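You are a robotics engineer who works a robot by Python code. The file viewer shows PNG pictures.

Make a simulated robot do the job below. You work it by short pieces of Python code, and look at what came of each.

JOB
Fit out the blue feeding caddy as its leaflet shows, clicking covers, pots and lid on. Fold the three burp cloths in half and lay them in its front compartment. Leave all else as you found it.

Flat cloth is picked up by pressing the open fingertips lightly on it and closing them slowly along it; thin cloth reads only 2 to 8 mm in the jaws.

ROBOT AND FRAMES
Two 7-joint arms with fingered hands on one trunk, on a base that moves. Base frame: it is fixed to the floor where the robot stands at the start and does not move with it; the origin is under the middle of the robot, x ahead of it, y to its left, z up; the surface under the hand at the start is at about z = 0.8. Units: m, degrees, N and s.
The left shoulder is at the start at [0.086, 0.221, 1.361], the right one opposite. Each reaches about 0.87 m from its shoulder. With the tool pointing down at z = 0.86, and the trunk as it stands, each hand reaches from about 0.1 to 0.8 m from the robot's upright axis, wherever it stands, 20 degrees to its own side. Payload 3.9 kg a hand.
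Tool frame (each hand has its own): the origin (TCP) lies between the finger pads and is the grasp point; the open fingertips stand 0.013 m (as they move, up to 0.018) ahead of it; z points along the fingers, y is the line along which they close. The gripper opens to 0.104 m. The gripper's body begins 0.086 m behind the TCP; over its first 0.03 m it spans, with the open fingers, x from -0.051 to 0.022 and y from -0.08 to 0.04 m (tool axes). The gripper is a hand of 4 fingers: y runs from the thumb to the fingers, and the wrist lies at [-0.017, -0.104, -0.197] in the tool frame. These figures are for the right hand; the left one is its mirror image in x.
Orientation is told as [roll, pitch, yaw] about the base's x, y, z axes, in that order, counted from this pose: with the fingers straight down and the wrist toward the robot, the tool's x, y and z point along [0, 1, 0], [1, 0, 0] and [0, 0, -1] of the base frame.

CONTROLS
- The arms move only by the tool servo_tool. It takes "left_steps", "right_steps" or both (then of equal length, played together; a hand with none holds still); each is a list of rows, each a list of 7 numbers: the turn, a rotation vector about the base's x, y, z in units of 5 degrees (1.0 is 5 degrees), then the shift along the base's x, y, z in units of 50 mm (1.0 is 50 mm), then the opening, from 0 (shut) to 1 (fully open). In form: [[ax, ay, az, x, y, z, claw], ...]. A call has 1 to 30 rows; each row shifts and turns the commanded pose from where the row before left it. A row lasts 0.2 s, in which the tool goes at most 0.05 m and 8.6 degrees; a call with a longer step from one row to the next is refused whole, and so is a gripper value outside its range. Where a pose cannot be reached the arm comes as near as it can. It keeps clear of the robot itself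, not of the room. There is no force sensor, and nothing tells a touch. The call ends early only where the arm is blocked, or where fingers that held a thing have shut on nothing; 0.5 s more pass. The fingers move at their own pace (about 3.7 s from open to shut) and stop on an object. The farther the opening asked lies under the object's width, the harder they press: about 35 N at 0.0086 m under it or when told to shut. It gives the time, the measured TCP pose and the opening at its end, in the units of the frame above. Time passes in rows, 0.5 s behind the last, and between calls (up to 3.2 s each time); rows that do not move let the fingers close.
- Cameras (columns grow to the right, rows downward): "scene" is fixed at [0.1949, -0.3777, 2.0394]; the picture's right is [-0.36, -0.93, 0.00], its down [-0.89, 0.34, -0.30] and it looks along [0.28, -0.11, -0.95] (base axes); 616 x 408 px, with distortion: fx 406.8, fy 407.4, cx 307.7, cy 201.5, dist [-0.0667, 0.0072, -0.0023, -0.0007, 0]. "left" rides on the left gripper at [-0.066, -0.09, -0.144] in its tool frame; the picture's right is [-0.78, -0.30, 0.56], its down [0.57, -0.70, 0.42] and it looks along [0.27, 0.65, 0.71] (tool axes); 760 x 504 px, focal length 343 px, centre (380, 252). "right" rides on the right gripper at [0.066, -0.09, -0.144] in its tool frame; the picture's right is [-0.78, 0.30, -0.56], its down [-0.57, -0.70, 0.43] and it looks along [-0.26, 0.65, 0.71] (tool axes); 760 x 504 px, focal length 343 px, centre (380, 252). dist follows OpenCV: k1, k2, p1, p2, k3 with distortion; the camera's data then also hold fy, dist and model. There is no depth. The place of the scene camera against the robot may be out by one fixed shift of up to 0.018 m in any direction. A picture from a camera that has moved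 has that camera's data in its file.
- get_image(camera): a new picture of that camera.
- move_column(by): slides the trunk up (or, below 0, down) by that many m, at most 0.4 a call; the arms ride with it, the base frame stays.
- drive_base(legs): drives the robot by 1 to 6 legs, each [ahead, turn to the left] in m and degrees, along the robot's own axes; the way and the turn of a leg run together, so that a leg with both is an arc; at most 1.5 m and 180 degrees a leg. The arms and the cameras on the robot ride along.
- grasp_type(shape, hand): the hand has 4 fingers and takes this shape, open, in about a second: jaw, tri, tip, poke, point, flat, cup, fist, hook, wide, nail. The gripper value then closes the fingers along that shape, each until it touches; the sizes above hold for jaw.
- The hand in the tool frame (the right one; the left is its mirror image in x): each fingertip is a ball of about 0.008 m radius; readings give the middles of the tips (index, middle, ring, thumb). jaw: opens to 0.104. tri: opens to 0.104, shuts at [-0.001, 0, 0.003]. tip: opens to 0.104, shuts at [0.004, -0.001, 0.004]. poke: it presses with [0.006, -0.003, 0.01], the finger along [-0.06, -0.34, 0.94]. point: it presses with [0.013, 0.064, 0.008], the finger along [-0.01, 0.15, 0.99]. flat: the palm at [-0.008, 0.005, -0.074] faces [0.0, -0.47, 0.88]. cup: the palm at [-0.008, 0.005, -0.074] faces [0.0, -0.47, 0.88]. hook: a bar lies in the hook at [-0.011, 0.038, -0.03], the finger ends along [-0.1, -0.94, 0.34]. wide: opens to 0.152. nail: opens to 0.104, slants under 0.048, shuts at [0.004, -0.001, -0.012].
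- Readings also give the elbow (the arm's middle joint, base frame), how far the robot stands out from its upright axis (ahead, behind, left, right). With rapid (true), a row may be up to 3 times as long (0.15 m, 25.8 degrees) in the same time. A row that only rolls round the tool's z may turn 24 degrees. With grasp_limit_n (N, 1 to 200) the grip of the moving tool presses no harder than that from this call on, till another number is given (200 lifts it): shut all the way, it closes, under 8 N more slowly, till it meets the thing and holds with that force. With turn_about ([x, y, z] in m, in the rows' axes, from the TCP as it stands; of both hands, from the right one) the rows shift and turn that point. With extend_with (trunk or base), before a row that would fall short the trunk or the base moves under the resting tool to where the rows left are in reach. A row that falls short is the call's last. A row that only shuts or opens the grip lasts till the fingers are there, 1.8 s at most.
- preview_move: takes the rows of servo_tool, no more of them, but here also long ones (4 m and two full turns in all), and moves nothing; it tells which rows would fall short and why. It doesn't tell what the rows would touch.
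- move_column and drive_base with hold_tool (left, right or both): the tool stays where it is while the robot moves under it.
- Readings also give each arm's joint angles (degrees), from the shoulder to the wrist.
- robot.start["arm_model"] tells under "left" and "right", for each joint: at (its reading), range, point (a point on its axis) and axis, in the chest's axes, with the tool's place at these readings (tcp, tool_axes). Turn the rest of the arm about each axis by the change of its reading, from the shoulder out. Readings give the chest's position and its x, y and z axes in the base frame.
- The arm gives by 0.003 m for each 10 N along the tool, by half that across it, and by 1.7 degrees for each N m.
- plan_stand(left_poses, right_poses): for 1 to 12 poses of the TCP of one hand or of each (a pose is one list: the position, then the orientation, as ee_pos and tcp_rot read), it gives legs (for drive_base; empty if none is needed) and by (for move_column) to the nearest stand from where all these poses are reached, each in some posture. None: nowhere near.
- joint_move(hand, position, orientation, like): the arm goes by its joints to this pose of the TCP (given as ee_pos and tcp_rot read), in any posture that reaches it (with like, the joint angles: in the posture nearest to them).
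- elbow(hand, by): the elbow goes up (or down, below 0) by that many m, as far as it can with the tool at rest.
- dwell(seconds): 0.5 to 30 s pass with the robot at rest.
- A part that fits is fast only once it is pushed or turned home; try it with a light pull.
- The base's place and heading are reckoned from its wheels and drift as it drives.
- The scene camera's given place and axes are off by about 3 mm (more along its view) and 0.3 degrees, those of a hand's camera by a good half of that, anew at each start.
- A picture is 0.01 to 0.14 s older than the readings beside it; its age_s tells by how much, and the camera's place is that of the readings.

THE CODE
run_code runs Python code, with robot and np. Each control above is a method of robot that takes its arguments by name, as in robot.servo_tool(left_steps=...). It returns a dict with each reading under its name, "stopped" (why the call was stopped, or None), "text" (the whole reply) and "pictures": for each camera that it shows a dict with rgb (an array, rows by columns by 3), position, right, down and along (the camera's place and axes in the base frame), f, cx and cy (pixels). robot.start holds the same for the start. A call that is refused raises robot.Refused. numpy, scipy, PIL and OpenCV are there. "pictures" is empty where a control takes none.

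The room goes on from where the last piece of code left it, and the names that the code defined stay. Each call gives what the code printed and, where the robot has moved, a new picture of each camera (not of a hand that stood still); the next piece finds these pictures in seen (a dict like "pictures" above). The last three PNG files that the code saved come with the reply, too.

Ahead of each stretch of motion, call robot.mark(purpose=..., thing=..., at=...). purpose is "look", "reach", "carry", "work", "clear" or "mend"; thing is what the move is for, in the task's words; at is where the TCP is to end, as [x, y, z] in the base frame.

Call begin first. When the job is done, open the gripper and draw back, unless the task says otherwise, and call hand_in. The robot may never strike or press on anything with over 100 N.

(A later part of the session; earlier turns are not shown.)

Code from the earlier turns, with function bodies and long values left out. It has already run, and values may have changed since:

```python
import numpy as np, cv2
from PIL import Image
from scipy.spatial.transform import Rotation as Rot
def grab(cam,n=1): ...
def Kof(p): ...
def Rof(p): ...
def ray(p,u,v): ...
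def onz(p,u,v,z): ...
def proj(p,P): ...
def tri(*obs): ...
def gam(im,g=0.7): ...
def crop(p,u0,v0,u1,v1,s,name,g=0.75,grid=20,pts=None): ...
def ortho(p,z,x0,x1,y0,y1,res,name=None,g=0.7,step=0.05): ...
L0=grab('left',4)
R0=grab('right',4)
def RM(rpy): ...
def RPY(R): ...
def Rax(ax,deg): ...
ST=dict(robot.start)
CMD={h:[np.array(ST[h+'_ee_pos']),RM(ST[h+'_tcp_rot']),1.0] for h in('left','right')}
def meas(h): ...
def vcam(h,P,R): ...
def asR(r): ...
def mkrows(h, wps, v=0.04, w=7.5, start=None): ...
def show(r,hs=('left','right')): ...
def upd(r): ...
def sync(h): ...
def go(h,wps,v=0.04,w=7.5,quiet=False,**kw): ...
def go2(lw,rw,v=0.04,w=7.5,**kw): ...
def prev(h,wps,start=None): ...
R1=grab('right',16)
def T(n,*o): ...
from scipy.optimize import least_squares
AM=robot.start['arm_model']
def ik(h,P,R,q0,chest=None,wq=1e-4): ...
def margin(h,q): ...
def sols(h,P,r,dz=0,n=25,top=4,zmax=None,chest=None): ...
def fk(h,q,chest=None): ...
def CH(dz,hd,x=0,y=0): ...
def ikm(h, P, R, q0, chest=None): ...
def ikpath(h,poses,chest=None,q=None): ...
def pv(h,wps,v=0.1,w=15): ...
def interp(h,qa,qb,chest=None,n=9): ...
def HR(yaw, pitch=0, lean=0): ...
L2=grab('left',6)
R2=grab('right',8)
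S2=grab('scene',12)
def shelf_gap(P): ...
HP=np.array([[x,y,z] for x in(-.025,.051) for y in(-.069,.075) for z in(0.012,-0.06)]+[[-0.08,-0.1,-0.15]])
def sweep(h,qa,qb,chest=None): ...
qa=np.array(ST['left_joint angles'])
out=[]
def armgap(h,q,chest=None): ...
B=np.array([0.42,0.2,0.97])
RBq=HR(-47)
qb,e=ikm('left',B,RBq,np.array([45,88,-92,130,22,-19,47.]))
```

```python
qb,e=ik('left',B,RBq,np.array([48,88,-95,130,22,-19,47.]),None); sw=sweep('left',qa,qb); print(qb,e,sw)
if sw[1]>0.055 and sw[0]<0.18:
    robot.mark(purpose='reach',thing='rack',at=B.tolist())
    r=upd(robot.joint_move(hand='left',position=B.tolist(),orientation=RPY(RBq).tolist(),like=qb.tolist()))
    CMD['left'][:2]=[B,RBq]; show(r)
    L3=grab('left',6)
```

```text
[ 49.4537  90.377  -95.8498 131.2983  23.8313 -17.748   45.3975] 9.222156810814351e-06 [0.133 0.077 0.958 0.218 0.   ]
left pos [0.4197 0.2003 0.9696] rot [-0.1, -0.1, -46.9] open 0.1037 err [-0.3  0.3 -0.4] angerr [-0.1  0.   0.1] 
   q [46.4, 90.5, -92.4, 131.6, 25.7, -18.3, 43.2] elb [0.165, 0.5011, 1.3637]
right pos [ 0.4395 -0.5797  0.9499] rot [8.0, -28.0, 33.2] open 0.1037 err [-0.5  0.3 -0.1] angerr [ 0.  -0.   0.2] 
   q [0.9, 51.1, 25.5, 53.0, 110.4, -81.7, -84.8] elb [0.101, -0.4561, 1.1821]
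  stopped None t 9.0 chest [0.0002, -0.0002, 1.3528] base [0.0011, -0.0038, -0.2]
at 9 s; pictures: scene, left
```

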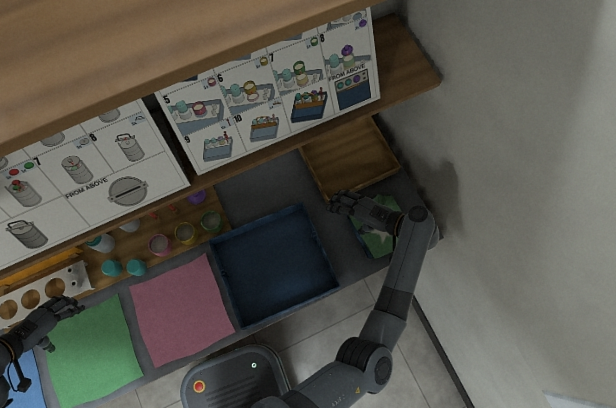

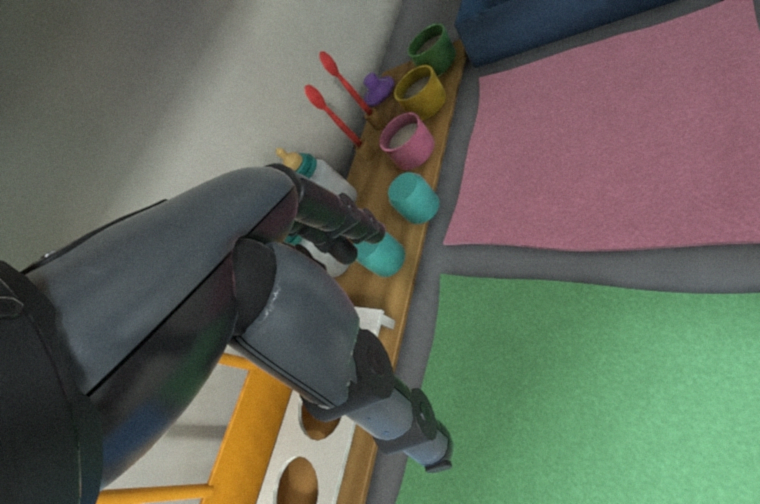

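```python
def swivel(h,P,R,chest,q0,zs):
    lo,hi=np.array(AM[h]['range']).T; R=asR(R); q=np.array(q0,float)
    for ze in zs:
        def f(q):
            p,r,pts=fk(h,q,chest); return np.r_[(p-P)*30,3*Rot.from_matrix(r@R.T).as_rotvec(),(pts[3][2]-ze)*1.0]
        s=least_squares(f,np.clip(q,lo+.5,hi-.5),bounds=(lo,hi),max_nfev=80); q=s.x
        print('   ',q.round(),'m%.0f'%margin(h,q),'elb',fk(h,q,chest)[2][3].round(2),'err %.3f'%np.linalg.norm(s.fun[:6]),armgap(h,q,chest))
for dz in(0,-0.12):
  for P in([0.565,0.33,0.92],):
    print(dz,P); swivel('left',np.array(P),HR(-85),CH(dz,0),[40,60,-50,70,100,-60,-80],[1.3+dz,1.25+dz,1.2+dz,1.15+dz])
print('here'); swivel('left',B,RBq,CH(0,0),ST['left_joint angles'],[1.3,1.25,1.2,1.15])
print('here'); swivel('left',B,RBq,CH(-.12,0),ST['left_joint angles'],[1.25,1.2,1.15,1.1])
pv('left',[([0.52,0.34,0.92],HR(-85),1)],v=.04,w=7)
```

```text
0 [0.565, 0.33, 0.92]
    [ 55.  63. -76.  67. 131. -58. -91.] m33 elb [0.27 0.44 1.3 ] err 0.000 (-0.017, array([0.578, 0.387, 1.154]))
    [ 40.  58. -49.  69. 111. -67. -84.] m48 elb [0.25 0.44 1.25] err 0.000 (0.005, array([0.571, 0.386, 1.153]))
    [ 30.  49. -27.  69.  93. -77. -82.] m38 elb [0.23 0.42 1.2 ] err 0.000 (0.023, array([0.568, 0.386, 1.153]))
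    [ 26.  32.  -3.  68.  69. -92. -84.] m23 elb [0.23 0.36 1.15] err 0.000 (0.03, array([0.571, 0.386, 1.153]))
-0.12 [0.565, 0.33, 0.92]
    [ 42.  70. -43.  84. 114. -73. -73.] m42 elb [0.23 0.47 1.18] err 0.000 (0.026, array([0.559, 0.387, 1.152]))
    [ 32.  61. -25.  84. 101. -82. -70.] m33 elb [0.22 0.45 1.13] err 0.000 (0.032, array([0.556, 0.388, 1.151]))
    [ 28.  48.  -9.  84.  87. -93. -69.] m22 elb [0.22 0.42 1.08] err 0.000 (0.032, array([0.555, 0.388, 1.151]))
    [  29.   28.   11.   82.   63. -110.  -74.] m5 elb [0.24 0.35 1.03] err 0.000 (0.031, array([0.56 , 0.387, 1.152]))
here
    [ 11.  83. -50. 133.  44. -32.  18.] m11 elb [0.12 0.51 1.3 ] err 0.000 (0.095, array([0.308, 0.259, 1.155]))
    [ -2.  72. -34. 133.  48. -41.   7.] m11 elb [0.09 0.49 1.25] err 0.000 (0.096, array([0.312, 0.25 , 1.162]))
    [ -8.  61. -25. 132.  48. -51.  -2.] m12 elb [0.06 0.47 1.2 ] err 0.000 (0.097, array([0.317, 0.244, 1.168]))
    [-12.  47. -18. 132.  46. -62. -12.] m12 elb [0.04 0.43 1.15] err 0.000 (0.098, array([0.324, 0.239, 1.174]))
here
    [ 119.  101. -147.  144.   64.  -21.   22.] m0 elb [0.14 0.49 1.35] err 0.110 (0.087, array([0.314, 0.266, 1.154]))
    [ 119.  102. -147.  144.   64.  -21.   22.] m0 elb [0.14 0.49 1.35] err 0.110 (0.088, array([0.314, 0.266, 1.154]))
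    [ 119.  102. -147.  144.   64.  -21.   22.] m0 elb [0.14 0.49 1.35] err 0.110 (0.088, array([0.314, 0.266, 1.154]))
    [ 119.  102. -147.  144.   64.  -21.   22.] m0 elb [0.14 0.49 1.35] err 0.110 (0.088, array([0.314, 0.266, 1.154]))
every row is in reach
left fingertips at the last pose, as now bent (base frame): [[0.513, 0.28, 0.917], [0.536, 0.281, 0.916], [0.56, 0.283, 0.92], [0.515, 0.4, 0.919]]
at 9 s; pictures: scene
```

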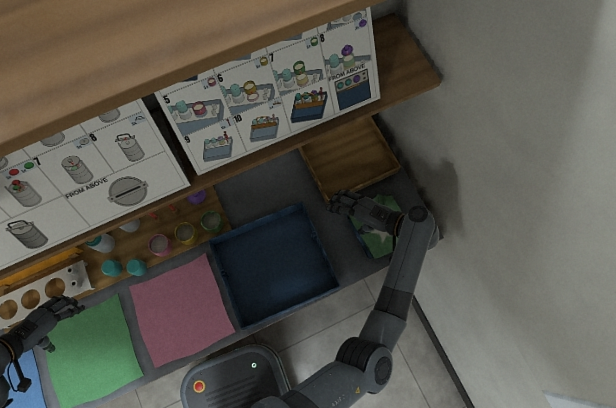

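```python
robot.mark(purpose='reach',thing='rack',at=[0.47,0.35,0.91])
go('left',[([0.47,0.35,0.91],HR(-85.5),1)],v=0.03,w=7)
r=upd(robot.move_column(by=-0.12,hold_tool='both')); show(r)
r=upd(robot.grasp_type(shape='tri',hand='left')); print(r['left_fingertips'],r['left_opening'])
print(armgap('left',ST['left_joint angles']))
L4=grab('left',8); R4=grab('right',8); S4=grab('scene',8)
crop(L4,0,0,760,504,2,'a.png',grid=50)
```

```text
left pos [0.4698 0.3501 0.9095] rot [-0.1, -0.4, -85.5] open 0.1037 err [-0.2  0.1 -0.5] angerr [-0.4  0.1 -0. ] 
   q [55.5, 78.8, -88.6, 88.1, 140.3, -47.2, -97.2] elb [0.2221, 0.477, 1.3449]
  stopped None t 11.2 chest [0.0007, 0.0002, 1.3532] base [0.0011, -0.0038, -0.2]
left pos [0.47   0.3495 0.9109] rot [0.0, -0.2, -85.4] open 0.1037 err [ 0.  -0.5  0.9] angerr [-0.2 -0.   0.1] 
   q [67.2, 93.1, -88.5, 102.2, 138.9, -53.9, -86.5] elb [0.1811, 0.4909, 1.291]
right pos [ 0.4396 -0.5799  0.9507] rot [8.0, -28.0, 33.3] open 0.1037 err [-0.4  0.1  0.7] angerr [-0.  -0.   0.3] 
   q [-10.4, 58.2, 32.3, 73.2, 117.2, -79.7, -68.3] elb [0.0531, -0.478, 1.0952]
  stopped None t 13.5 chest [0.0001, 0.0002, 1.2342] base [0.0011, -0.0038, -0.2]
[[-0.0115, 0.0587, 0.0031], [0.0115, 0.0599, 0.0039], [0.0306, -0.0065, -0.0512], [0.0007, -0.0606, 0.0012]] 0.104
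(0.033, array([0.478, 0.407, 1.144]))
at 14 s; pictures: scene, left, a.png
```

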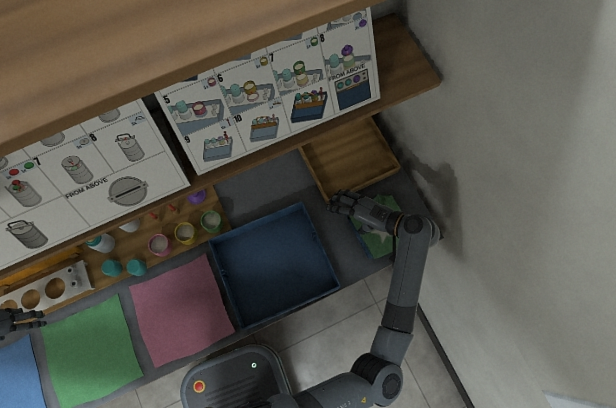

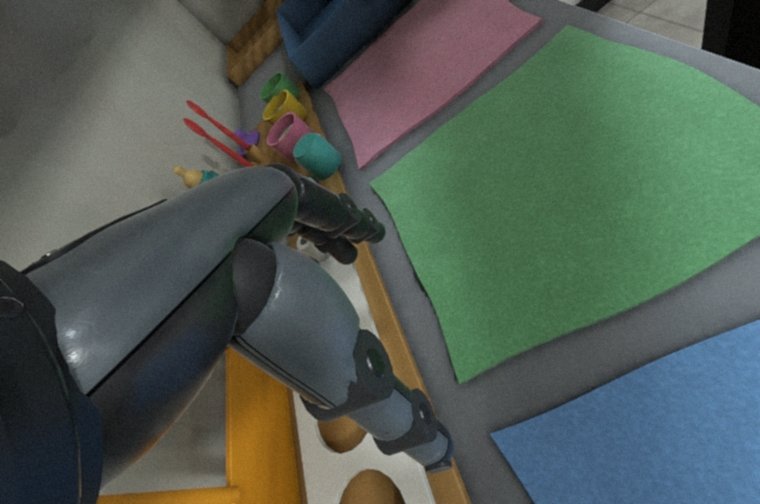

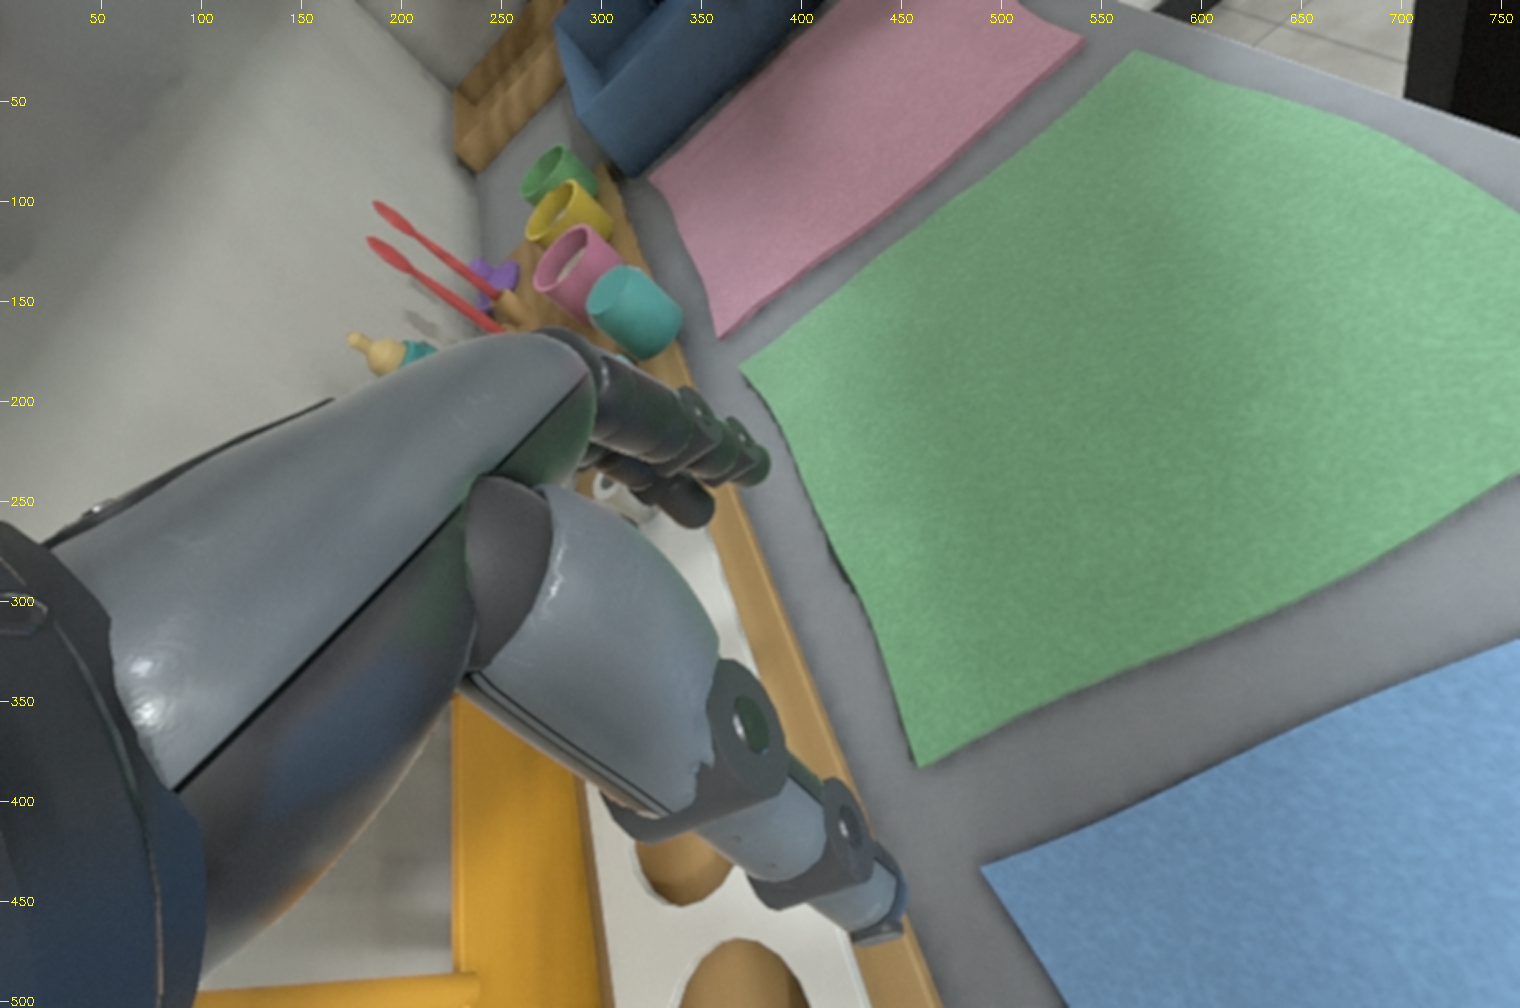

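```python
PICS=dict(S=S2,L0=L0,L2=L2,L3=L3,L4=L4,R0=R0,R1=R1,R2=R2)
OBS={
'pBR':dict(S=(205.2,252.3),L2=(468,253),L3=(480,77),L4=(324,88.5)),
'pBL':dict(S=(128.5,285.7),L3=(444,244),L4=(359,168),R2=(64,75)),
'pFR':dict(S=(235,331),L2=(747,225),L4=(541,20)),
'gBR':dict(S=(117.5,293),L3=(441,274),L4=(369.5,184),R2=(50,64)),
'gBL':dict(S=(39.8,326.5),L4=(459,383)),
'gFR':dict(S=(143.5,375),L4=(567,24)),
'bBR':dict(S=(28.5,333),L4=(490,432)),
'cBL':dict(S=(208.2,239.7),R1=(108.5,382.5),R2=(179,134),L2=(442,203)),
'cBR':dict(S=(302.2,201.8),R0=(395.5,167.5),R2=(331,289),L2=(496,73)),
'cFR':dict(S=(339,285),R0=(280,454)),
'board':dict(R1=(229,411),L0=(667,103),R0=(262,8),R2=(290,209)),
'teatR':dict(R2=(219,63.5),L3=(280,153),L4=(176,169)),
'teatL':dict(R1=(116,263.5),R2=(176.5,34),L2=(226,403)),
'sp1':dict(R1=(168.5,301.5),L0=(444,200),R2=(234.5,81),L3=(315,97),L4=(194,127)),
'sp2':dict(R1=(189,315),L0=(522,134),R2=(256,99),L3=(329,64),L4=(197,109)),
'knob':dict(R1=(208,376.7),L0=(616,130),R2=(272,171)),
'pinkrim':dict(R1=(96.5,339.3),L0=(545,360),S=(157.5,244),L3=(400,132),L4=(282.5,128),L2=(378,309)),
'yelrim':dict(R1=(125.5,364.5),L0=(665,278),S=(184.3,232),L3=(413,83),R2=(191,131),L2=(401,256)),
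'grnrim':dict(R1=(156,392.5),S=(210.5,221),L3=(426,41),R2=(225,163),L2=(420,210)),
'sockF':dict(R1=(22,269),S=(73,283),R2=(81.5,20.5),L4=(302,242)),
'sockB':dict(R1=(49.5,270.5),S=(69,270),L0=(246,492),R2=(109.5,31)),
'rackFR':dict(R1=(7,289),S=(90.5,289),L3=(384,310),R2=(70,39)),
'rackBR':dict(R1=(66,290),S=(82.5,259.5),L0=(294,446)),
}
def adj(p,d):
    q=dict(p); M=Rot.from_rotvec(np.radians(d[3:6])).as_matrix()
    q['position']=np.array(p['position'])+d[:3]
    for k in('right','down','along'): q[k]=M@p[k]
    return q
def BA(PICS,OBS,verbose=True):
    pn=list(PICS); on=list(OBS)
    X0=np.array([tri(*[(PICS[k],*uv) for k,uv in OBS[o].items()])[0] for o in on])
    def cams(x):
        D=x[:6*len(pn)].reshape(-1,6); Mo=x[6*len(pn):6*len(pn)+12].reshape(2,6); C={}
        for i,k in enumerate(pn):
            p=PICS[k]; d=D[i].copy()
            if k[0] in'LR':
                m=Mo[0 if k[0]=='L' else 1]; A=Rof(p).T; d[:3]+=A@m[:3]; d[3:]+=A@m[3:]
            C[k]=adj(p,d)
        return C,D,Mo
    def f(x):
        C,D,Mo=cams(x); X=x[6*len(pn)+12:].reshape(-1,3); r=[]
        for j,o in enumerate(on):
            for k,uv in OBS[o].items(): r+=list((proj(C[k],X[j])[0]-uv)/(0.4 if k=='S' else 0.8))
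        for i,k in enumerate(pn):
            r+=list(D[i]/([.01]*3+[.25]*3 if k=='S' else [.002]*3+[.25]*3))
        r+=list((Mo/([.0015]*3+[.17]*3)).ravel())
        return np.array(r)
    s=least_squares(f,np.r_[np.zeros(6*len(pn)+12),X0.ravel()],loss='soft_l1',x_scale='jac')
    C,D,Mo=cams(s.x); X=dict(zip(on,s.x[6*len(pn)+12:].reshape(-1,3)))
    if verbose:
        for i,k in enumerate(pn): print(k,(D[i,:3]*1000).round(1),D[i,3:].round(2))
        print(Mo)
        for o in on: print(o,X[o],{k:np.round(proj(C[k],X[o])[0]-uv,1).tolist() for k,uv in OBS[o].items()})
    return C,X,D,Mo
C,X,D,Mo=BA(PICS,OBS)
```

```text
S [  4.7  -0.4 -16. ] [-0.1  -0.11  0.03]
L0 [ 0.8  1.1 -0.3] [ 0.15 -0.12  0.38]
L2 [ 0.5  0.8 -1.4] [ 0.2  -0.31 -0.02]
L3 [ 0.6 -0.3  1.1] [ 0.16 -0.02 -0.12]
L4 [ 0.5 -0.5 -0.7] [-0.26  0.58  0.07]
R0 [-0.8 -1.4 -0.1] [0.   0.07 0.1 ]
R1 [-1.   0.   0.5] [0.01 0.04 0.04]
R2 [-0.9  0.3  1.3] [0.11 0.04 0.09]
[[-0.0013  0.0005  0.0027  0.0168 -0.2673  0.0134]
 [ 0.0002 -0.0002 -0.0016  0.0302 -0.1281  0.0065]]
pBR [ 0.5179 -0.1683  0.8104] {'S': [-0.2, 0.1], 'L2': [0.3, -1.3], 'L3': [-0.1, 0.1], 'L4': [0.0, 0.5]}
pBL [0.5018 0.078  0.8082] {'S': [-0.1, 0.3], 'L3': [-0.2, -1.5], 'L4': [-0.4, 0.9], 'R2': [-0.8, 0.3]}
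pFR [ 0.2712 -0.1745  0.7457] {'S': [0.9, 0.0], 'L2': [-0.0, 49.9], 'L4': [-77.7, -1.4]}
gBR [0.4948 0.1145 0.8072] {'S': [-0.1, -0.5], 'L3': [0.2, -0.1], 'L4': [-0.1, 0.2], 'R2': [-0.5, -0.1]}
gBL [0.4774 0.36   0.8083] {'S': [0.0, 0.1], 'L4': [-0.1, 0.0]}
gFR [0.2445 0.0978 0.8115] {'S': [0.0, -0.3], 'L4': [0.3, -0.1]}
bBR [0.469  0.3952 0.8104] {'S': [0.1, 0.4], 'L4': [-0.2, 0.1]}
cBL [ 0.5326 -0.2     0.8731] {'S': [0.6, 0.2], 'R1': [0.2, -0.1], 'R2': [0.3, -0.4], 'L2': [-0.0, 0.7]}
cBR [ 0.5441 -0.4923  0.8741] {'S': [-0.2, 0.2], 'R0': [0.7, 0.9], 'R2': [-0.3, -0.2], 'L2': [-1.2, 0.1]}
cFR [ 0.279  -0.5032  0.8768] {'S': [0.1, 0.1], 'R0': [0.0, -0.1]}
board [ 0.7216 -0.2501  0.808 ] {'R1': [0.1, 0.3], 'L0': [0.1, -0.1], 'R0': [-0.8, -0.2], 'R2': [0.6, 0.2]}
teatR [0.6866 0.0244 0.9334] {'R2': [0.1, -0.2], 'L3': [-0.4, -0.2], 'L4': [0.6, 0.2]}
teatL [0.6504 0.1125 0.9334] {'R1': [-0.6, 0.1], 'R2': [0.3, 0.2], 'L2': [-0.2, -0.1]}
sp1 [ 0.6689 -0.0603  0.9321] {'R1': [0.5, -1.1], 'L0': [0.2, 0.0], 'R2': [-0.1, 0.1], 'L3': [-0.3, 0.5], 'L4': [0.3, -0.3]}
sp2 [ 0.6744 -0.1197  0.9319] {'R1': [0.4, -0.4], 'L0': [0.5, 0.3], 'R2': [0.2, -0.2], 'L3': [-0.5, 0.4], 'L4': [-0.2, 0.1]}
knob [ 0.7013 -0.1925  0.8453] {'R1': [-0.1, 0.2], 'L0': [-0.0, -0.1], 'R2': [-0.1, -0.1]}
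pinkrim [ 0.5786 -0.0519  0.8551] {'R1': [-1.0, -0.1], 'L0': [-1.2, -0.7], 'S': [0.3, 0.2], 'L3': [0.7, -0.4], 'L4': [-0.5, -0.2], 'L2': [1.6, 0.2]}
yelrim [ 0.5865 -0.1349  0.8552] {'R1': [-0.9, -0.4], 'L0': [-0.1, -0.1], 'S': [-0.3, 0.0], 'L3': [1.1, 0.2], 'R2': [1.1, 0.5], 'L2': [-0.0, -1.3]}
grnrim [ 0.5933 -0.2178  0.8543] {'R1': [0.1, 0.4], 'S': [-0.5, -0.5], 'L3': [0.9, 0.1], 'R2': [-0.5, -0.1], 'L2': [-0.2, -0.5]}
sockF [0.5509 0.2074 0.8694] {'R1': [0.6, 0.0], 'S': [-0.5, 0.0], 'R2': [0.7, -0.0], 'L4': [1.7, -0.4]}
sockB [0.592  0.2093 0.8705] {'R1': [0.4, -0.1], 'S': [-0.1, -0.3], 'L0': [0.1, 0.9], 'R2': [0.4, 0.4]}
rackFR [0.5282 0.1717 0.8409] {'R1': [-0.4, 0.6], 'S': [0.5, -1.7], 'L3': [-1.1, 0.2], 'R2': [-1.0, -0.5]}
rackBR [0.6168 0.1778 0.8425] {'R1': [0.1, 0.1], 'S': [0.1, 0.1], 'L0': [-0.1, -0.1]}
at 14 s; pictures: none, as the robot has not moved
```

```python
OBS['pFR'].pop('L4'); OBS['pFL']=dict(S=(155.5,367.5),L4=(541,20)); OBS['rackFR']['S']=(91,287.5)
C,X,D,Mo=BA(PICS,OBS,False); print(D[0],Mo,X['pFR'],X['pFL'])
DS=D[0].copy()
def scn(p): return adj(p,DS)
from scipy.ndimage import map_coordinates, gaussian_filter
def circ(c,r,a0=0,a1=360,n=40,R=np.eye(3)):
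    a=np.radians(np.linspace(a0,a1,n)); return np.array(c)+ (r*np.stack([np.cos(a),np.sin(a),0*a],1))@R.T
def seg(a,b,n=20,t0=0.04,t1=0.96):
    s=np.linspace(t0,t1,n)[:,None]; return np.array(a)*(1-s)+np.array(b)*s
def azi(p,c,r,R=np.eye(3)):
    d=R.T@(p['position']-np.array(c)); return np.degrees(np.arctan2(d[1],d[0])),np.degrees(np.arccos(min(1,r/np.hypot(d[0],d[1]))))
def near(p,c,r,R=np.eye(3),n=24):
    a,h=azi(p,c,r,R); return circ(c,r,a-h+5,a+h-5,n,R)
def far(p,c,r,R=np.eye(3),n=24):
    a,h=azi(p,c,r,R); return circ(c,r,a+h+5,a+360-h-5,n,R)
def sides(p,c,r,z0,z1,R=np.eye(3),n=10):
    a,h=azi(p,c,r,R); o=[]
    for s in(-1,1):
        t=np.radians(a+s*h); b=np.array(c)+R@[r*np.cos(t),r*np.sin(t),0]; o.append(seg(b+R[:,2]*z0,b+R[:,2]*z1,n))
    return o
def prep(p):
    if 'lab' not in p: p['lab']=cv2.cvtColor(gam(p['rgb'],.7).astype(np.float32)/255,cv2.COLOR_RGB2LAB)
    return p['lab']
def edges(p,uv,nr,k):
    lab=prep(p); t=np.arange(-k-1,k+1.01,0.25); tg=np.stack([-nr[:,1],nr[:,0]],1); prof=0
    for o in(-1,0,1):
        Q=uv[:,None]+t[None,:,None]*nr[:,None]+o*tg[:,None]
        prof=prof+np.stack([map_coordinates(lab[...,c],[Q[...,1],Q[...,0]],order=1,mode='nearest') for c in range(3)],-1)/3
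    g=prof[:,8:]-prof[:,:-8]; g=np.sqrt((g**2*[1,.6,.6]).sum(-1)); tt=t[4:-4]
    g=gaussian_filter(g,(0,1.2)); i=np.argmax(g*np.exp(-.5*(tt/(1.5*k))**2),1); m=g[np.arange(len(i)),i]
    for _ in range(6):
        j=np.clip(i,1,len(tt)-2); ar=np.arange(len(i)); i=np.where(g[ar,j+1]>g[ar,j],j+1,np.where(g[ar,j-1]>g[ar,j],j-1,j))
    ok=(i>0)&(i<len(tt)-1)&(uv[:,0]>2)&(uv[:,1]>2)&(uv[:,0]<lab.shape[1]-3)&(uv[:,1]<lab.shape[0]-3)
    return tt[i],m*ok
def efit(model,x0,pics,ks=(5,3,2,2),prior=None,thr=2.5,masks={},verbose=True):
    # model(x,name,pic)-> list of 3D polylines
    x=np.array(x0,float); x0=x.copy()
    for k in ks:
        data={}
        for nme,p in pics.items():
            cs=model(x,nme,p); U=[];N=[]
            if not cs: continue
            for c in cs:
                uv=proj(p,c); t=np.gradient(uv,axis=0); t/=np.linalg.norm(t,axis=1)[:,None]+1e-9; U.append(uv);N.append(np.stack([-t[:,1],t[:,0]],1))
            U=np.vstack(U);N=np.vstack(N); off,m=edges(p,U,N,k if nme[0]!='S' else max(1.5,k/2))
            w=np.clip((m-thr)/thr,0,1)
            for pl in masks.get(nme,[]):
                w*=np.array([cv2.pointPolygonTest(np.float32(pl),tuple(map(float,u)),True)<-2 for u in U])
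            data[nme]=(U+off[:,None]*N,N,w)
        def f(x):
            r=[]
            for nme,(E,N,w) in data.items():
                p=pics[nme]; r.append(w*((proj(p,np.vstack(model(x,nme,p)))-E)*N).sum(1))
            if prior is not None: r.append((x-x0)/prior*0.7)
            return np.concatenate(r)
        s=least_squares(f,x,loss='cauchy',f_scale=0.7,x_scale='jac'); x=s.x
    if verbose:
        for nme,(E,N,w) in data.items():
            r=((proj(pics[nme],np.vstack(model(x,nme,pics[nme])))-E)*N).sum(1)[w>.5]; print(nme,len(r),'/',len(w),'med %.2f'%(np.median(abs(r)) if len(r) else -1),end=' | ')
        print()
    return x
def view(model,x,pics,name,size=520,pad=15,g=.7,cols=3):
    ims=[]
    for nme,p in pics.items():
        cs=model(x,nme,p)
        if not cs: continue
        uv=proj(p,np.vstack(cs)); Hh,W=p['rgb'].shape[:2]; uvc=np.clip(uv,0,[W,Hh])
        c=(uvc.min(0)+uvc.max(0))/2; h=(uvc.max(0)-uvc.min(0)).max()/2+pad; s=size/(2*h)
        M=np.array([[s,0,size/2-s*c[0]],[0,s,size/2-s*c[1]]]); im=cv2.warpAffine(gam(p['rgb'],g),M,(size,size),flags=cv2.INTER_CUBIC)
        for q in uv@M[:,:2].T+M[:,2]:
            if abs(q).max()<1e4: cv2.circle(im,(int(q[0]*16),int(q[1]*16)),16,(255,0,0),-1,cv2.LINE_AA,4)
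        cv2.putText(im,nme,(5,20),0,.7,(255,255,0),2); ims.append(im)
    cols=min(cols,len(ims))
    while len(ims)%cols: ims.append(np.zeros_like(ims[0]))
    Image.fromarray(np.vstack([np.hstack(ims[i:i+cols]) for i in range(0,len(ims),cols)])).save(name)
for n,(u,v) in dict(h3=(54.5,287.7),h2=(30,298.5),h1=(7.5,309),fr=(91,288),br=(82.5,259.5),fl=(2,328)).items(): print(n,onz(C['S'],u,v,0.842))
def rackm(x,n,p):
    c=x[:3];R=Rax([0,0,1],x[3]); L,W,y1,y2,y3,r1,r3,ys,xs,hs=x[4:14]; F=lambda a,b,z=0:c+R@[a,b,z]
    cs=[circ(F(0,y1),r1),circ(F(0,y2),r1),circ(F(0,y3),r3),seg(F(-W/2,-L/2),F(-W/2,L/2),50),seg(F(W/2,-L/2),F(W/2,L/2),50),seg(F(-W/2,-L/2),F(W/2,-L/2)),seg(F(-W/2,L/2),F(W/2,L/2))]
    cs+=[circ(F(s*xs,ys,hs),0.0105,n=14) for s in(-1,1)]
    return cs
xr=[0.562,0.318,0.842,3,0.285,0.09,0.103,0.035,-0.04,0.028,0.033,-0.109,0.021,0.028]
view(rackm,xr,{k:C[k] for k in('S','L3','L4','R1','R2','L0')},'a.png',size=600)
```

```text
[ 0.0052 -0.0008 -0.0167 -0.0734 -0.0885 -0.0345] [[-0.0007  0.0001  0.0032 -0.0301 -0.2814  0.0238]
 [ 0.0001 -0.0001 -0.0013  0.0014 -0.0997 -0.027 ]] [ 0.2683 -0.1824  0.8092] [0.2523 0.0623 0.8055]
h3 [0.5651 0.2753 0.842 ]
h2 [0.5595 0.3524 0.842 ]
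h1 [0.5526 0.4235 0.842 ]
fr [0.5265 0.1711 0.842 ]
br [0.6179 0.1774 0.842 ]
fl [0.5044 0.4488 0.842 ]
at 14 s; pictures: a.png
```

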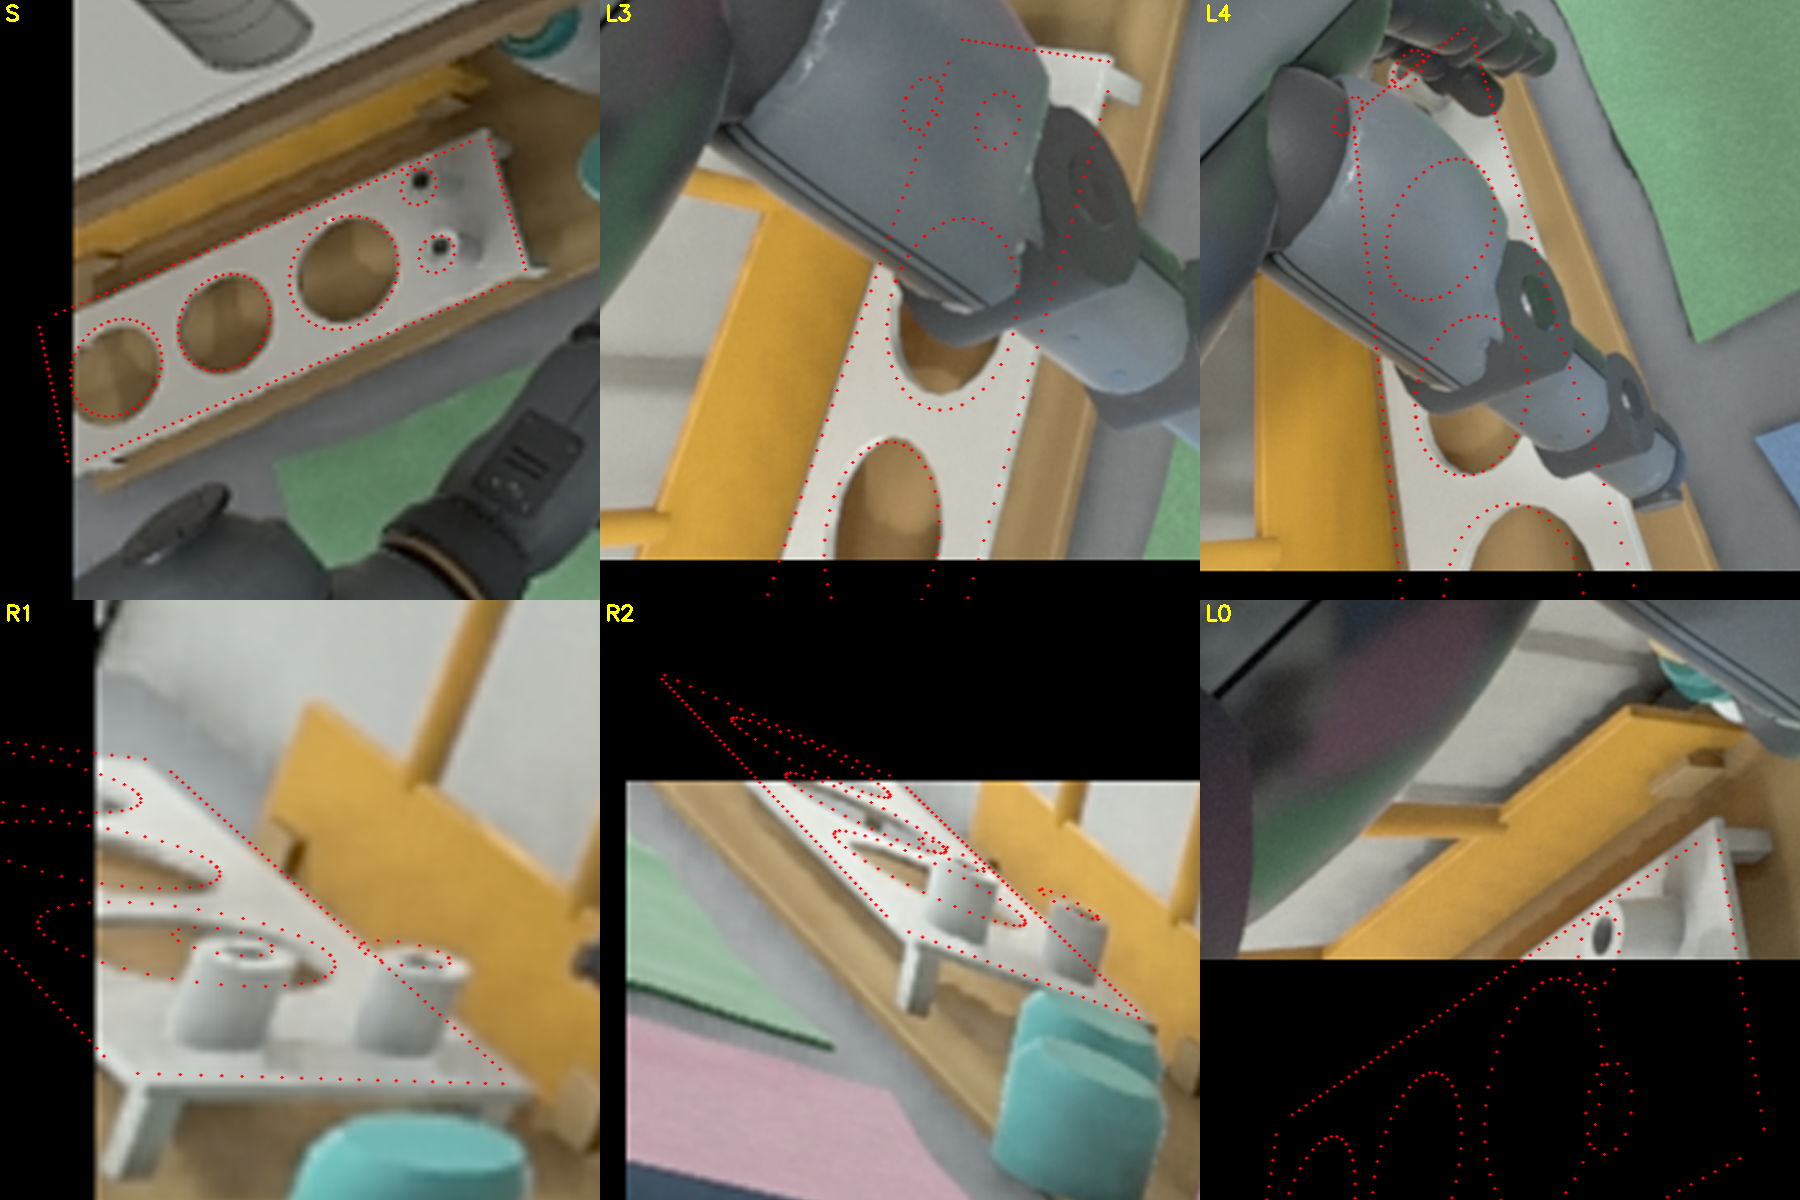

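```python
MR=np.array([(370,232),(392,208),(470,166),(760,250),(760,504),(625,504),(540,390),(515,350),(450,415),(420,425),(330,474),(302,465),(305,430),(360,355),(380,328),(395,312),(425,275),(398,268)],np.float32)
ML=MR.copy(); ML[:,0]=760-ML[:,0]
def plate_edge(p,F,a,b,nrm,t,n=30,t0=.06,t1=.94):
    # outline of a plate's side: its lower edge if the side faces the camera
    z=-t if (p['position']-F(*a))@(F(*nrm)-F(0,0))>0 else 0
    return seg(F(*a,z),F(*b,z),n,t0,t1)
def hole(p,F,R,y,r,t,n=18):
    a,_=azi(p,F(0,y),r,R); return [circ(F(0,y),r,a-70,a+70,n,R),circ(F(0,y,-t),r,a+110,a+250,n,R)]
def rackcurves(c,R,g,p,socks=True):
    L,W,y1,y2,y3,r1,r3,ys,xs,hs,t,rs=g; F=lambda a,b,z=0:c+R@[a,b,z]
    cs=hole(p,F,R,y1,r1,t)+hole(p,F,R,y2,r1,t)+hole(p,F,R,y3,r3,t)
    cs+=[plate_edge(p,F,(-W/2,-L/2),(-W/2,L/2),(-1,0),t,50),plate_edge(p,F,(W/2,-L/2),(W/2,L/2),(1,0),t,50),
         plate_edge(p,F,(-W/2,-L/2),(W/2,-L/2),(0,-1),t,14,.15,.85),plate_edge(p,F,(-W/2,L/2),(W/2,L/2),(0,1),t,14,.15,.85)]
    if socks: cs+=[circ(F(s*xs,ys,hs),rs,n=12,R=R) for s in(-1,1)]
    return cs
def rackm(x,n,p): return rackcurves(x[:3],Rax([0,0,1],x[3]),x[4:],p,n in('S','L0'))
xr=[0.562,0.316,0.842,4.3,0.283,0.09,0.106,0.035,-0.04,0.028,0.032,-0.108,0.0205,0.028,0.004,0.005]
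PR={k:C[k] for k in('S','L3','L4','L0')}
xr=efit(rackm,xr,PR,ks=(6,4,3,2,2),prior=np.array([.005,.005,.002,2,.004,.004,.004,.004,.004,.003,.003,.003,.002,.002,.001,.001]),masks=dict(L3=[ML],L4=[ML],L0=[ML]))
print(xr)
view(rackm,xr,{k:C[k] for k in('S','L3','L4','R1','R2','L0')},'a.png',size=600)
```

```text
S 232 / 260 med 0.04 | L3 64 / 236 med 0.25 | L4 25 / 236 med 0.46 | L0 37 / 260 med 0.09 | 
[ 0.5613  0.3158  0.8435  4.8959  0.283   0.091   0.1079  0.0368 -0.0405  0.0296  0.0312 -0.1102  0.0213  0.0269  0.0055  0.005 ]
at 14 s; pictures: a.png
```

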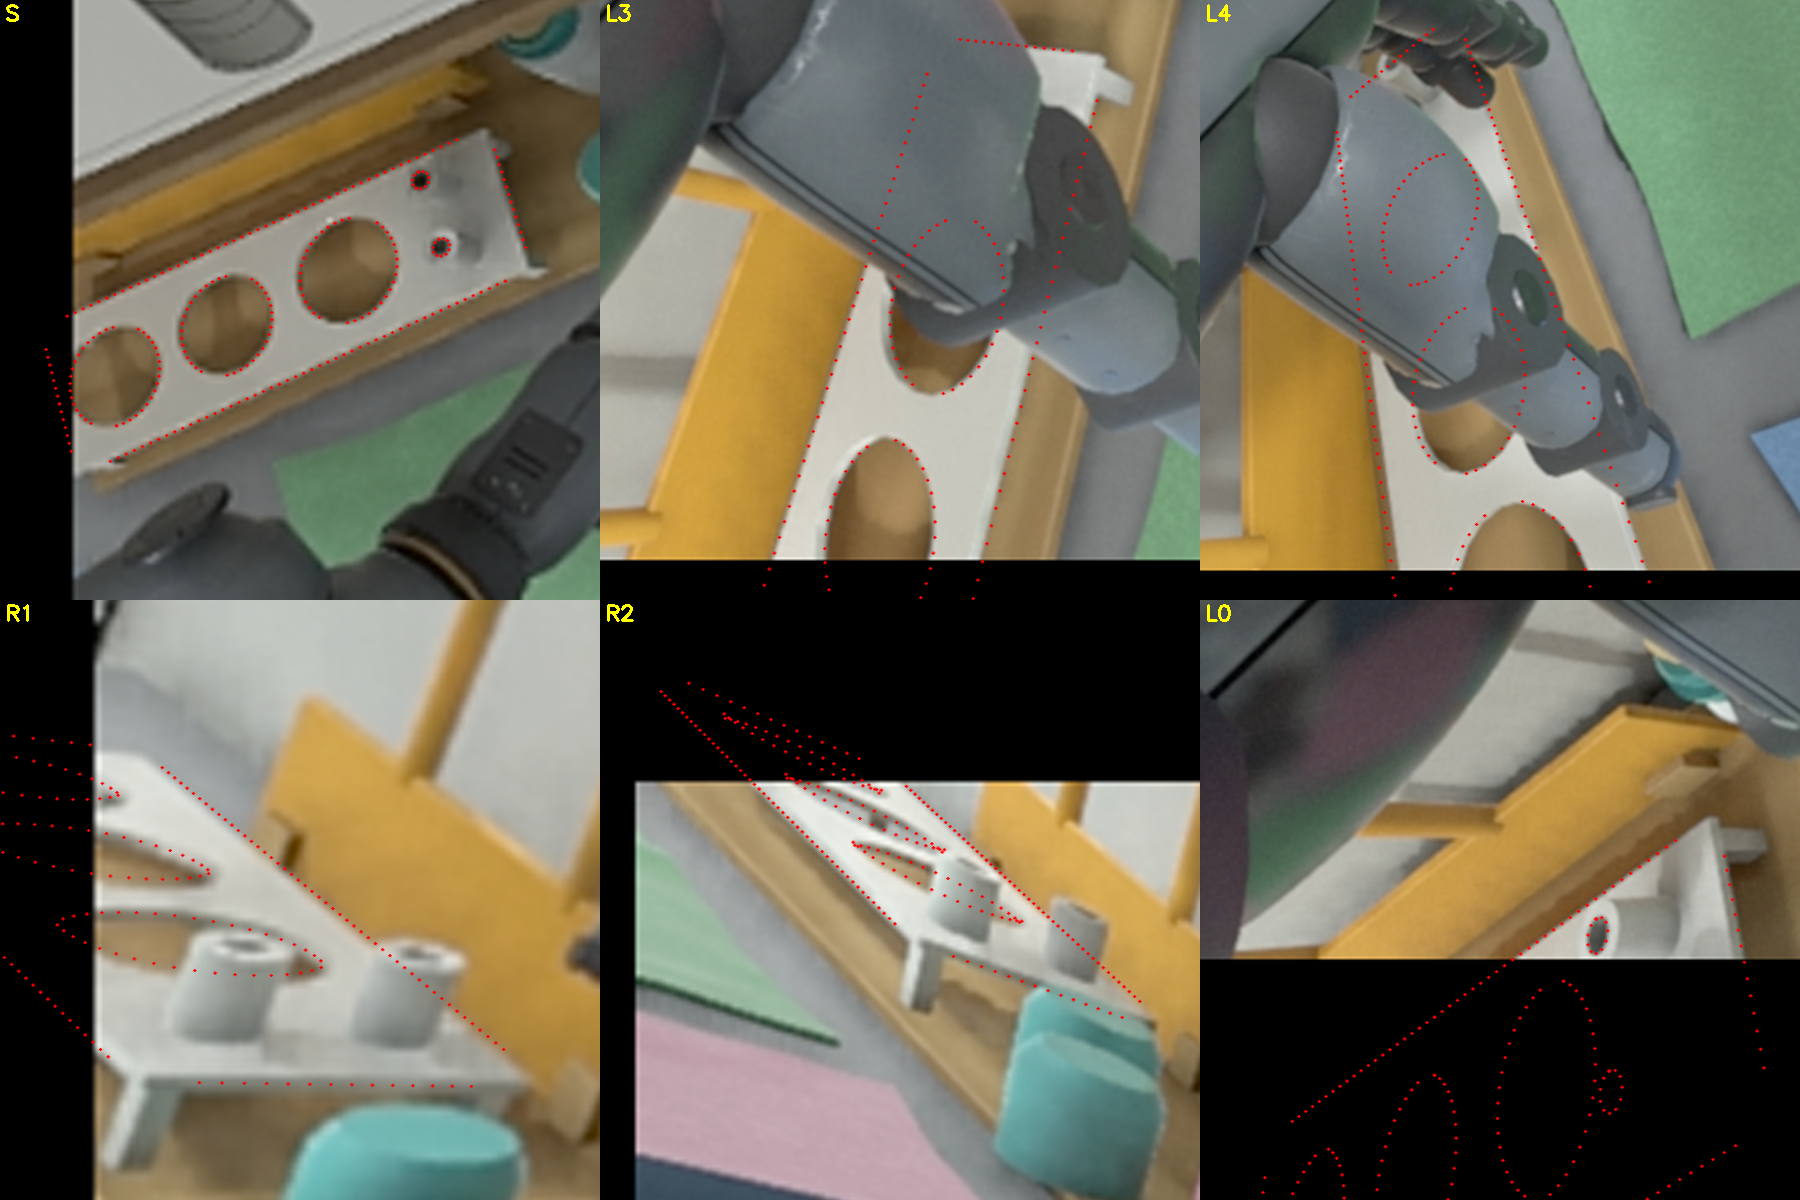

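```python
RG=xr[4:].copy()
Rr=Rax([0,0,1],xr[3]); G=xr[:3]+Rr@[0,0.0335,0]; print(G)
for z in(0.89,0.845):
    swivel('left',np.r_[G[:2],z],HR(xr[3]-90),CH(-0.12,0),ST['left_joint angles'],[1.30,1.25,1.2])
pv('left',[(np.r_[G[:2],0.885],HR(xr[3]-90),1),(G,None,1)],v=.03)
```

```text
[0.5585 0.3491 0.8435]
    [  89.   69. -120.   72.  164.  -56. -103.] m0 elb [0.29 0.42 1.3 ] err 0.000 (-0.01, array([0.584, 0.408, 1.123]))
    [ 68.  75. -86.  78. 140. -60. -89.] m24 elb [0.26 0.46 1.25] err 0.000 (0.018, array([0.569, 0.406, 1.124]))
    [ 48.  73. -57.  80. 123. -67. -81.] m41 elb [0.23 0.47 1.2 ] err 0.000 (0.04, array([0.561, 0.405, 1.123]))
    [  82.   65. -116.   67.  164.  -55. -105.] m0 elb [0.3  0.42 1.27] err 0.003 (0.018, array([0.586, 0.409, 1.077]))
    [  75.   68. -104.   69.  153.  -56. -100.] m11 elb [0.29 0.43 1.25] err 0.000 (0.031, array([0.581, 0.407, 1.078]))
    [ 54.  70. -71.  74. 129. -62. -88.] m35 elb [0.25 0.46 1.2 ] err 0.000 (0.064, array([0.568, 0.405, 1.079]))
every row is in reach
left fingertips at the last pose, as now bent (base frame): [[0.551, 0.289, 0.84], [0.574, 0.29, 0.839], [0.587, 0.359, 0.894], [0.553, 0.409, 0.842]]
at 14 s; pictures: scene
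```

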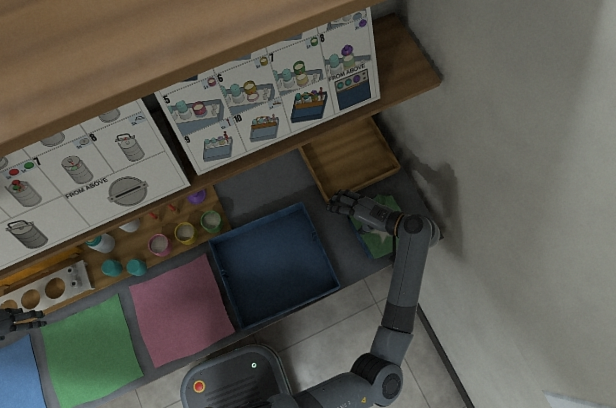

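```python
robot.mark(purpose='reach',thing='rack',at=G.tolist())
r=upd(robot.elbow(hand='left',by=-0.11)); show(r,('left',))
go('left',[([0.53,0.349,0.888],HR(xr[3]-90),1),(np.r_[G[:2],0.872],None,1)],v=0.025)
print(armgap('left',ST['left_joint angles']))
L5=grab('left',8)
view(rackm,xr,dict(L5=L5),'a.png',size=1100)
```

```text
left pos [0.4699 0.3498 0.9098] rot [0.0, -0.2, -85.5] open 0.1037 err [-0.1 -0.2 -0.2] angerr [-0.2 -0.  -0. ] 
   q [14.5, 79.9, -22.5, 103.2, 114.4, -69.9, -72.7] elb [0.1372, 0.5021, 1.1831]
  stopped None t 16.4 chest [0.0002, 0.0001, 1.2338] base [0.0011, -0.0038, -0.2]
left pos [0.5581 0.3492 0.872 ] rot [-0.1, 0.3, -85.3] open 0.1037 err [-0.4  0.1  0. ] angerr [ 0.3  0.1 -0.2] 
   q [32.6, 61.6, -31.9, 78.5, 104.2, -77.3, -77.0] elb [0.2191, 0.4551, 1.131]
  stopped None t 17.9 chest [-0.0003, 0.0002, 1.2338] base [0.0011, -0.0038, -0.2]
(0.075, array([0.557, 0.405, 1.105]))
at 18 s; pictures: scene, left, a.png
```

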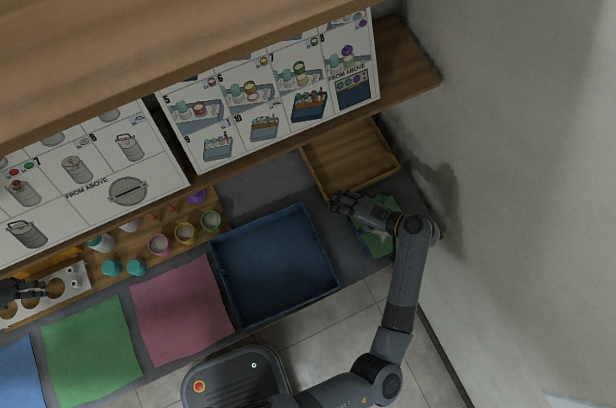

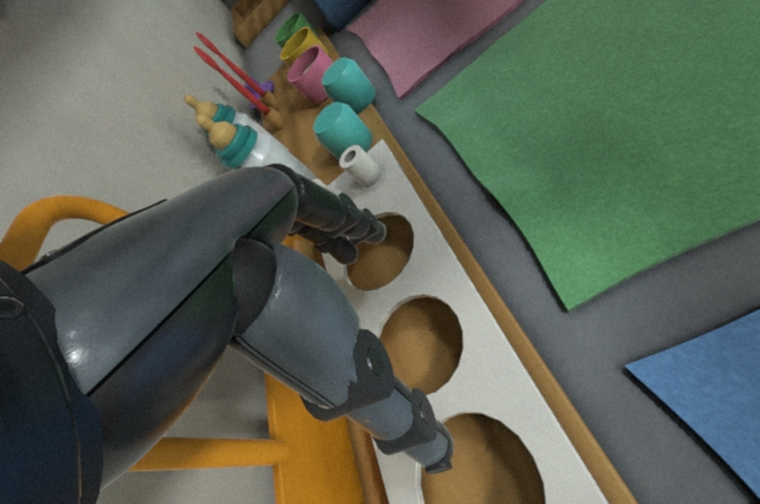

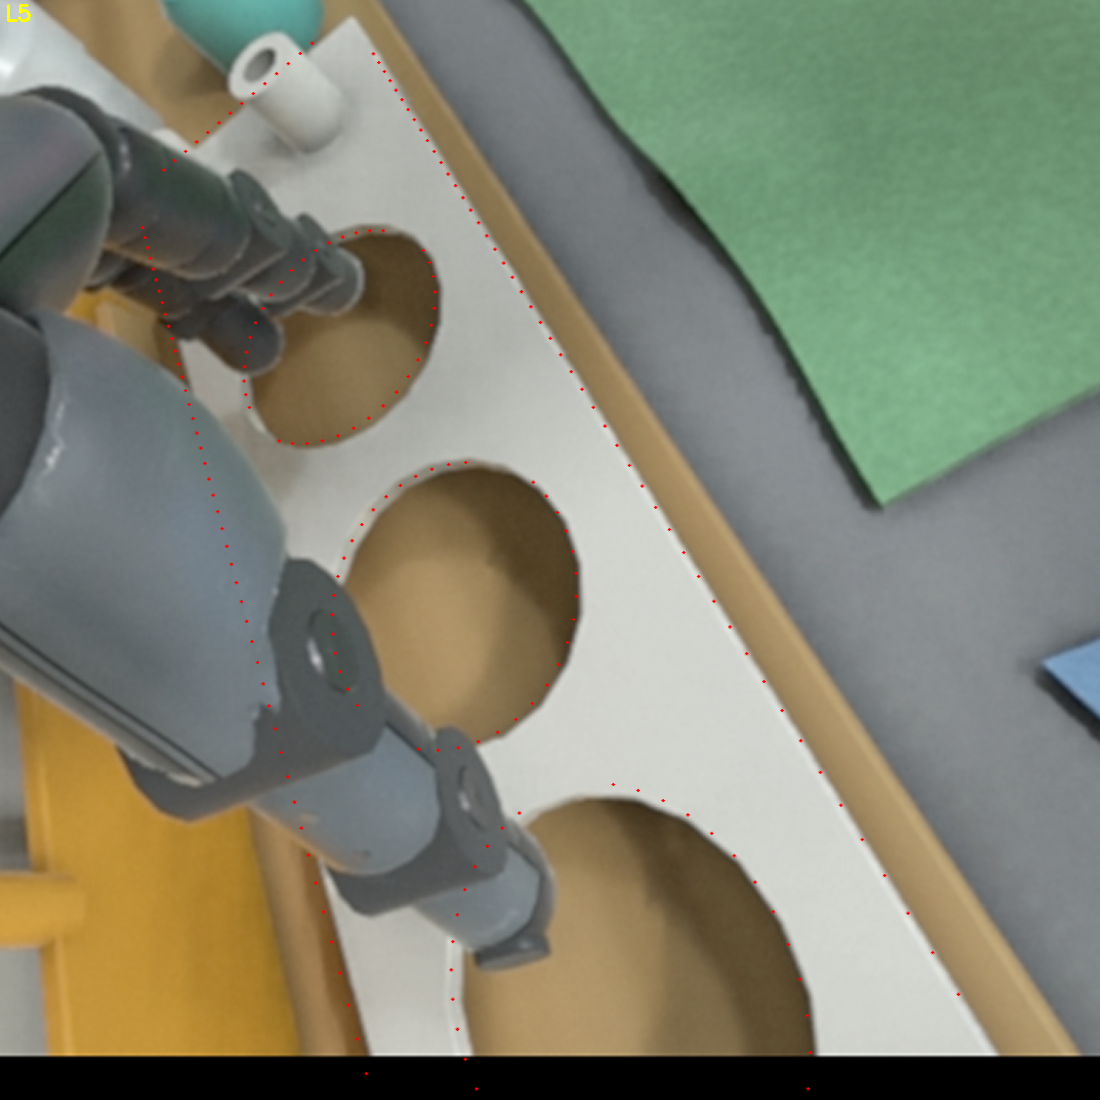

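```python
def tips(h):
    P,R=meas(h); return P+np.array(ST[h+'_fingertips'])@R.T
def ball(p,c,r=0.008,n=24):
    d=c-p['position']; d/=np.linalg.norm(d); a=np.cross(d,[0,0,1.]); a/=np.linalg.norm(a); return circ(c,r,n=n,R=np.stack([a,np.cross(d,a),d],1))
def rackm(x,n,p): return rackcurves(x[:3],Rax([0,0,1],x[3]),x[4:],p,n in('S','L0','L5'))
x5=efit(rackm,xr,dict(L5=L5),ks=(6,4,3,2,2),prior=np.array([.005,.005,.005,2,.002,.001,.0007,.0007,.0007,.001,.001,.001,.0005,.002,.001,.001]),masks=dict(L5=[ML]))
print(x5); print((x5-xr)*1000)
tp=tips('left')
view(lambda x,n,p:rackm(x,n,p)+[ball(p,tp[i]) for i in(0,1,3)],x5,dict(L5=L5),'a.png',size=1300)
```

```text
L5 136 / 260 med 0.22 | 
[ 0.5604  0.3171  0.8423  4.7139  0.2846  0.0904  0.1081  0.0365 -0.0402  0.0288  0.0308 -0.1102  0.0203  0.0282  0.0046  0.0054]
[  -0.9765    1.3273   -1.2097 -181.9736    1.6036   -0.543     0.2534   -0.3028    0.358    -0.7095   -0.4138    0.0247   -0.9705    1.2935   -0.8887
    0.3133]
at 18 s; pictures: a.png
```

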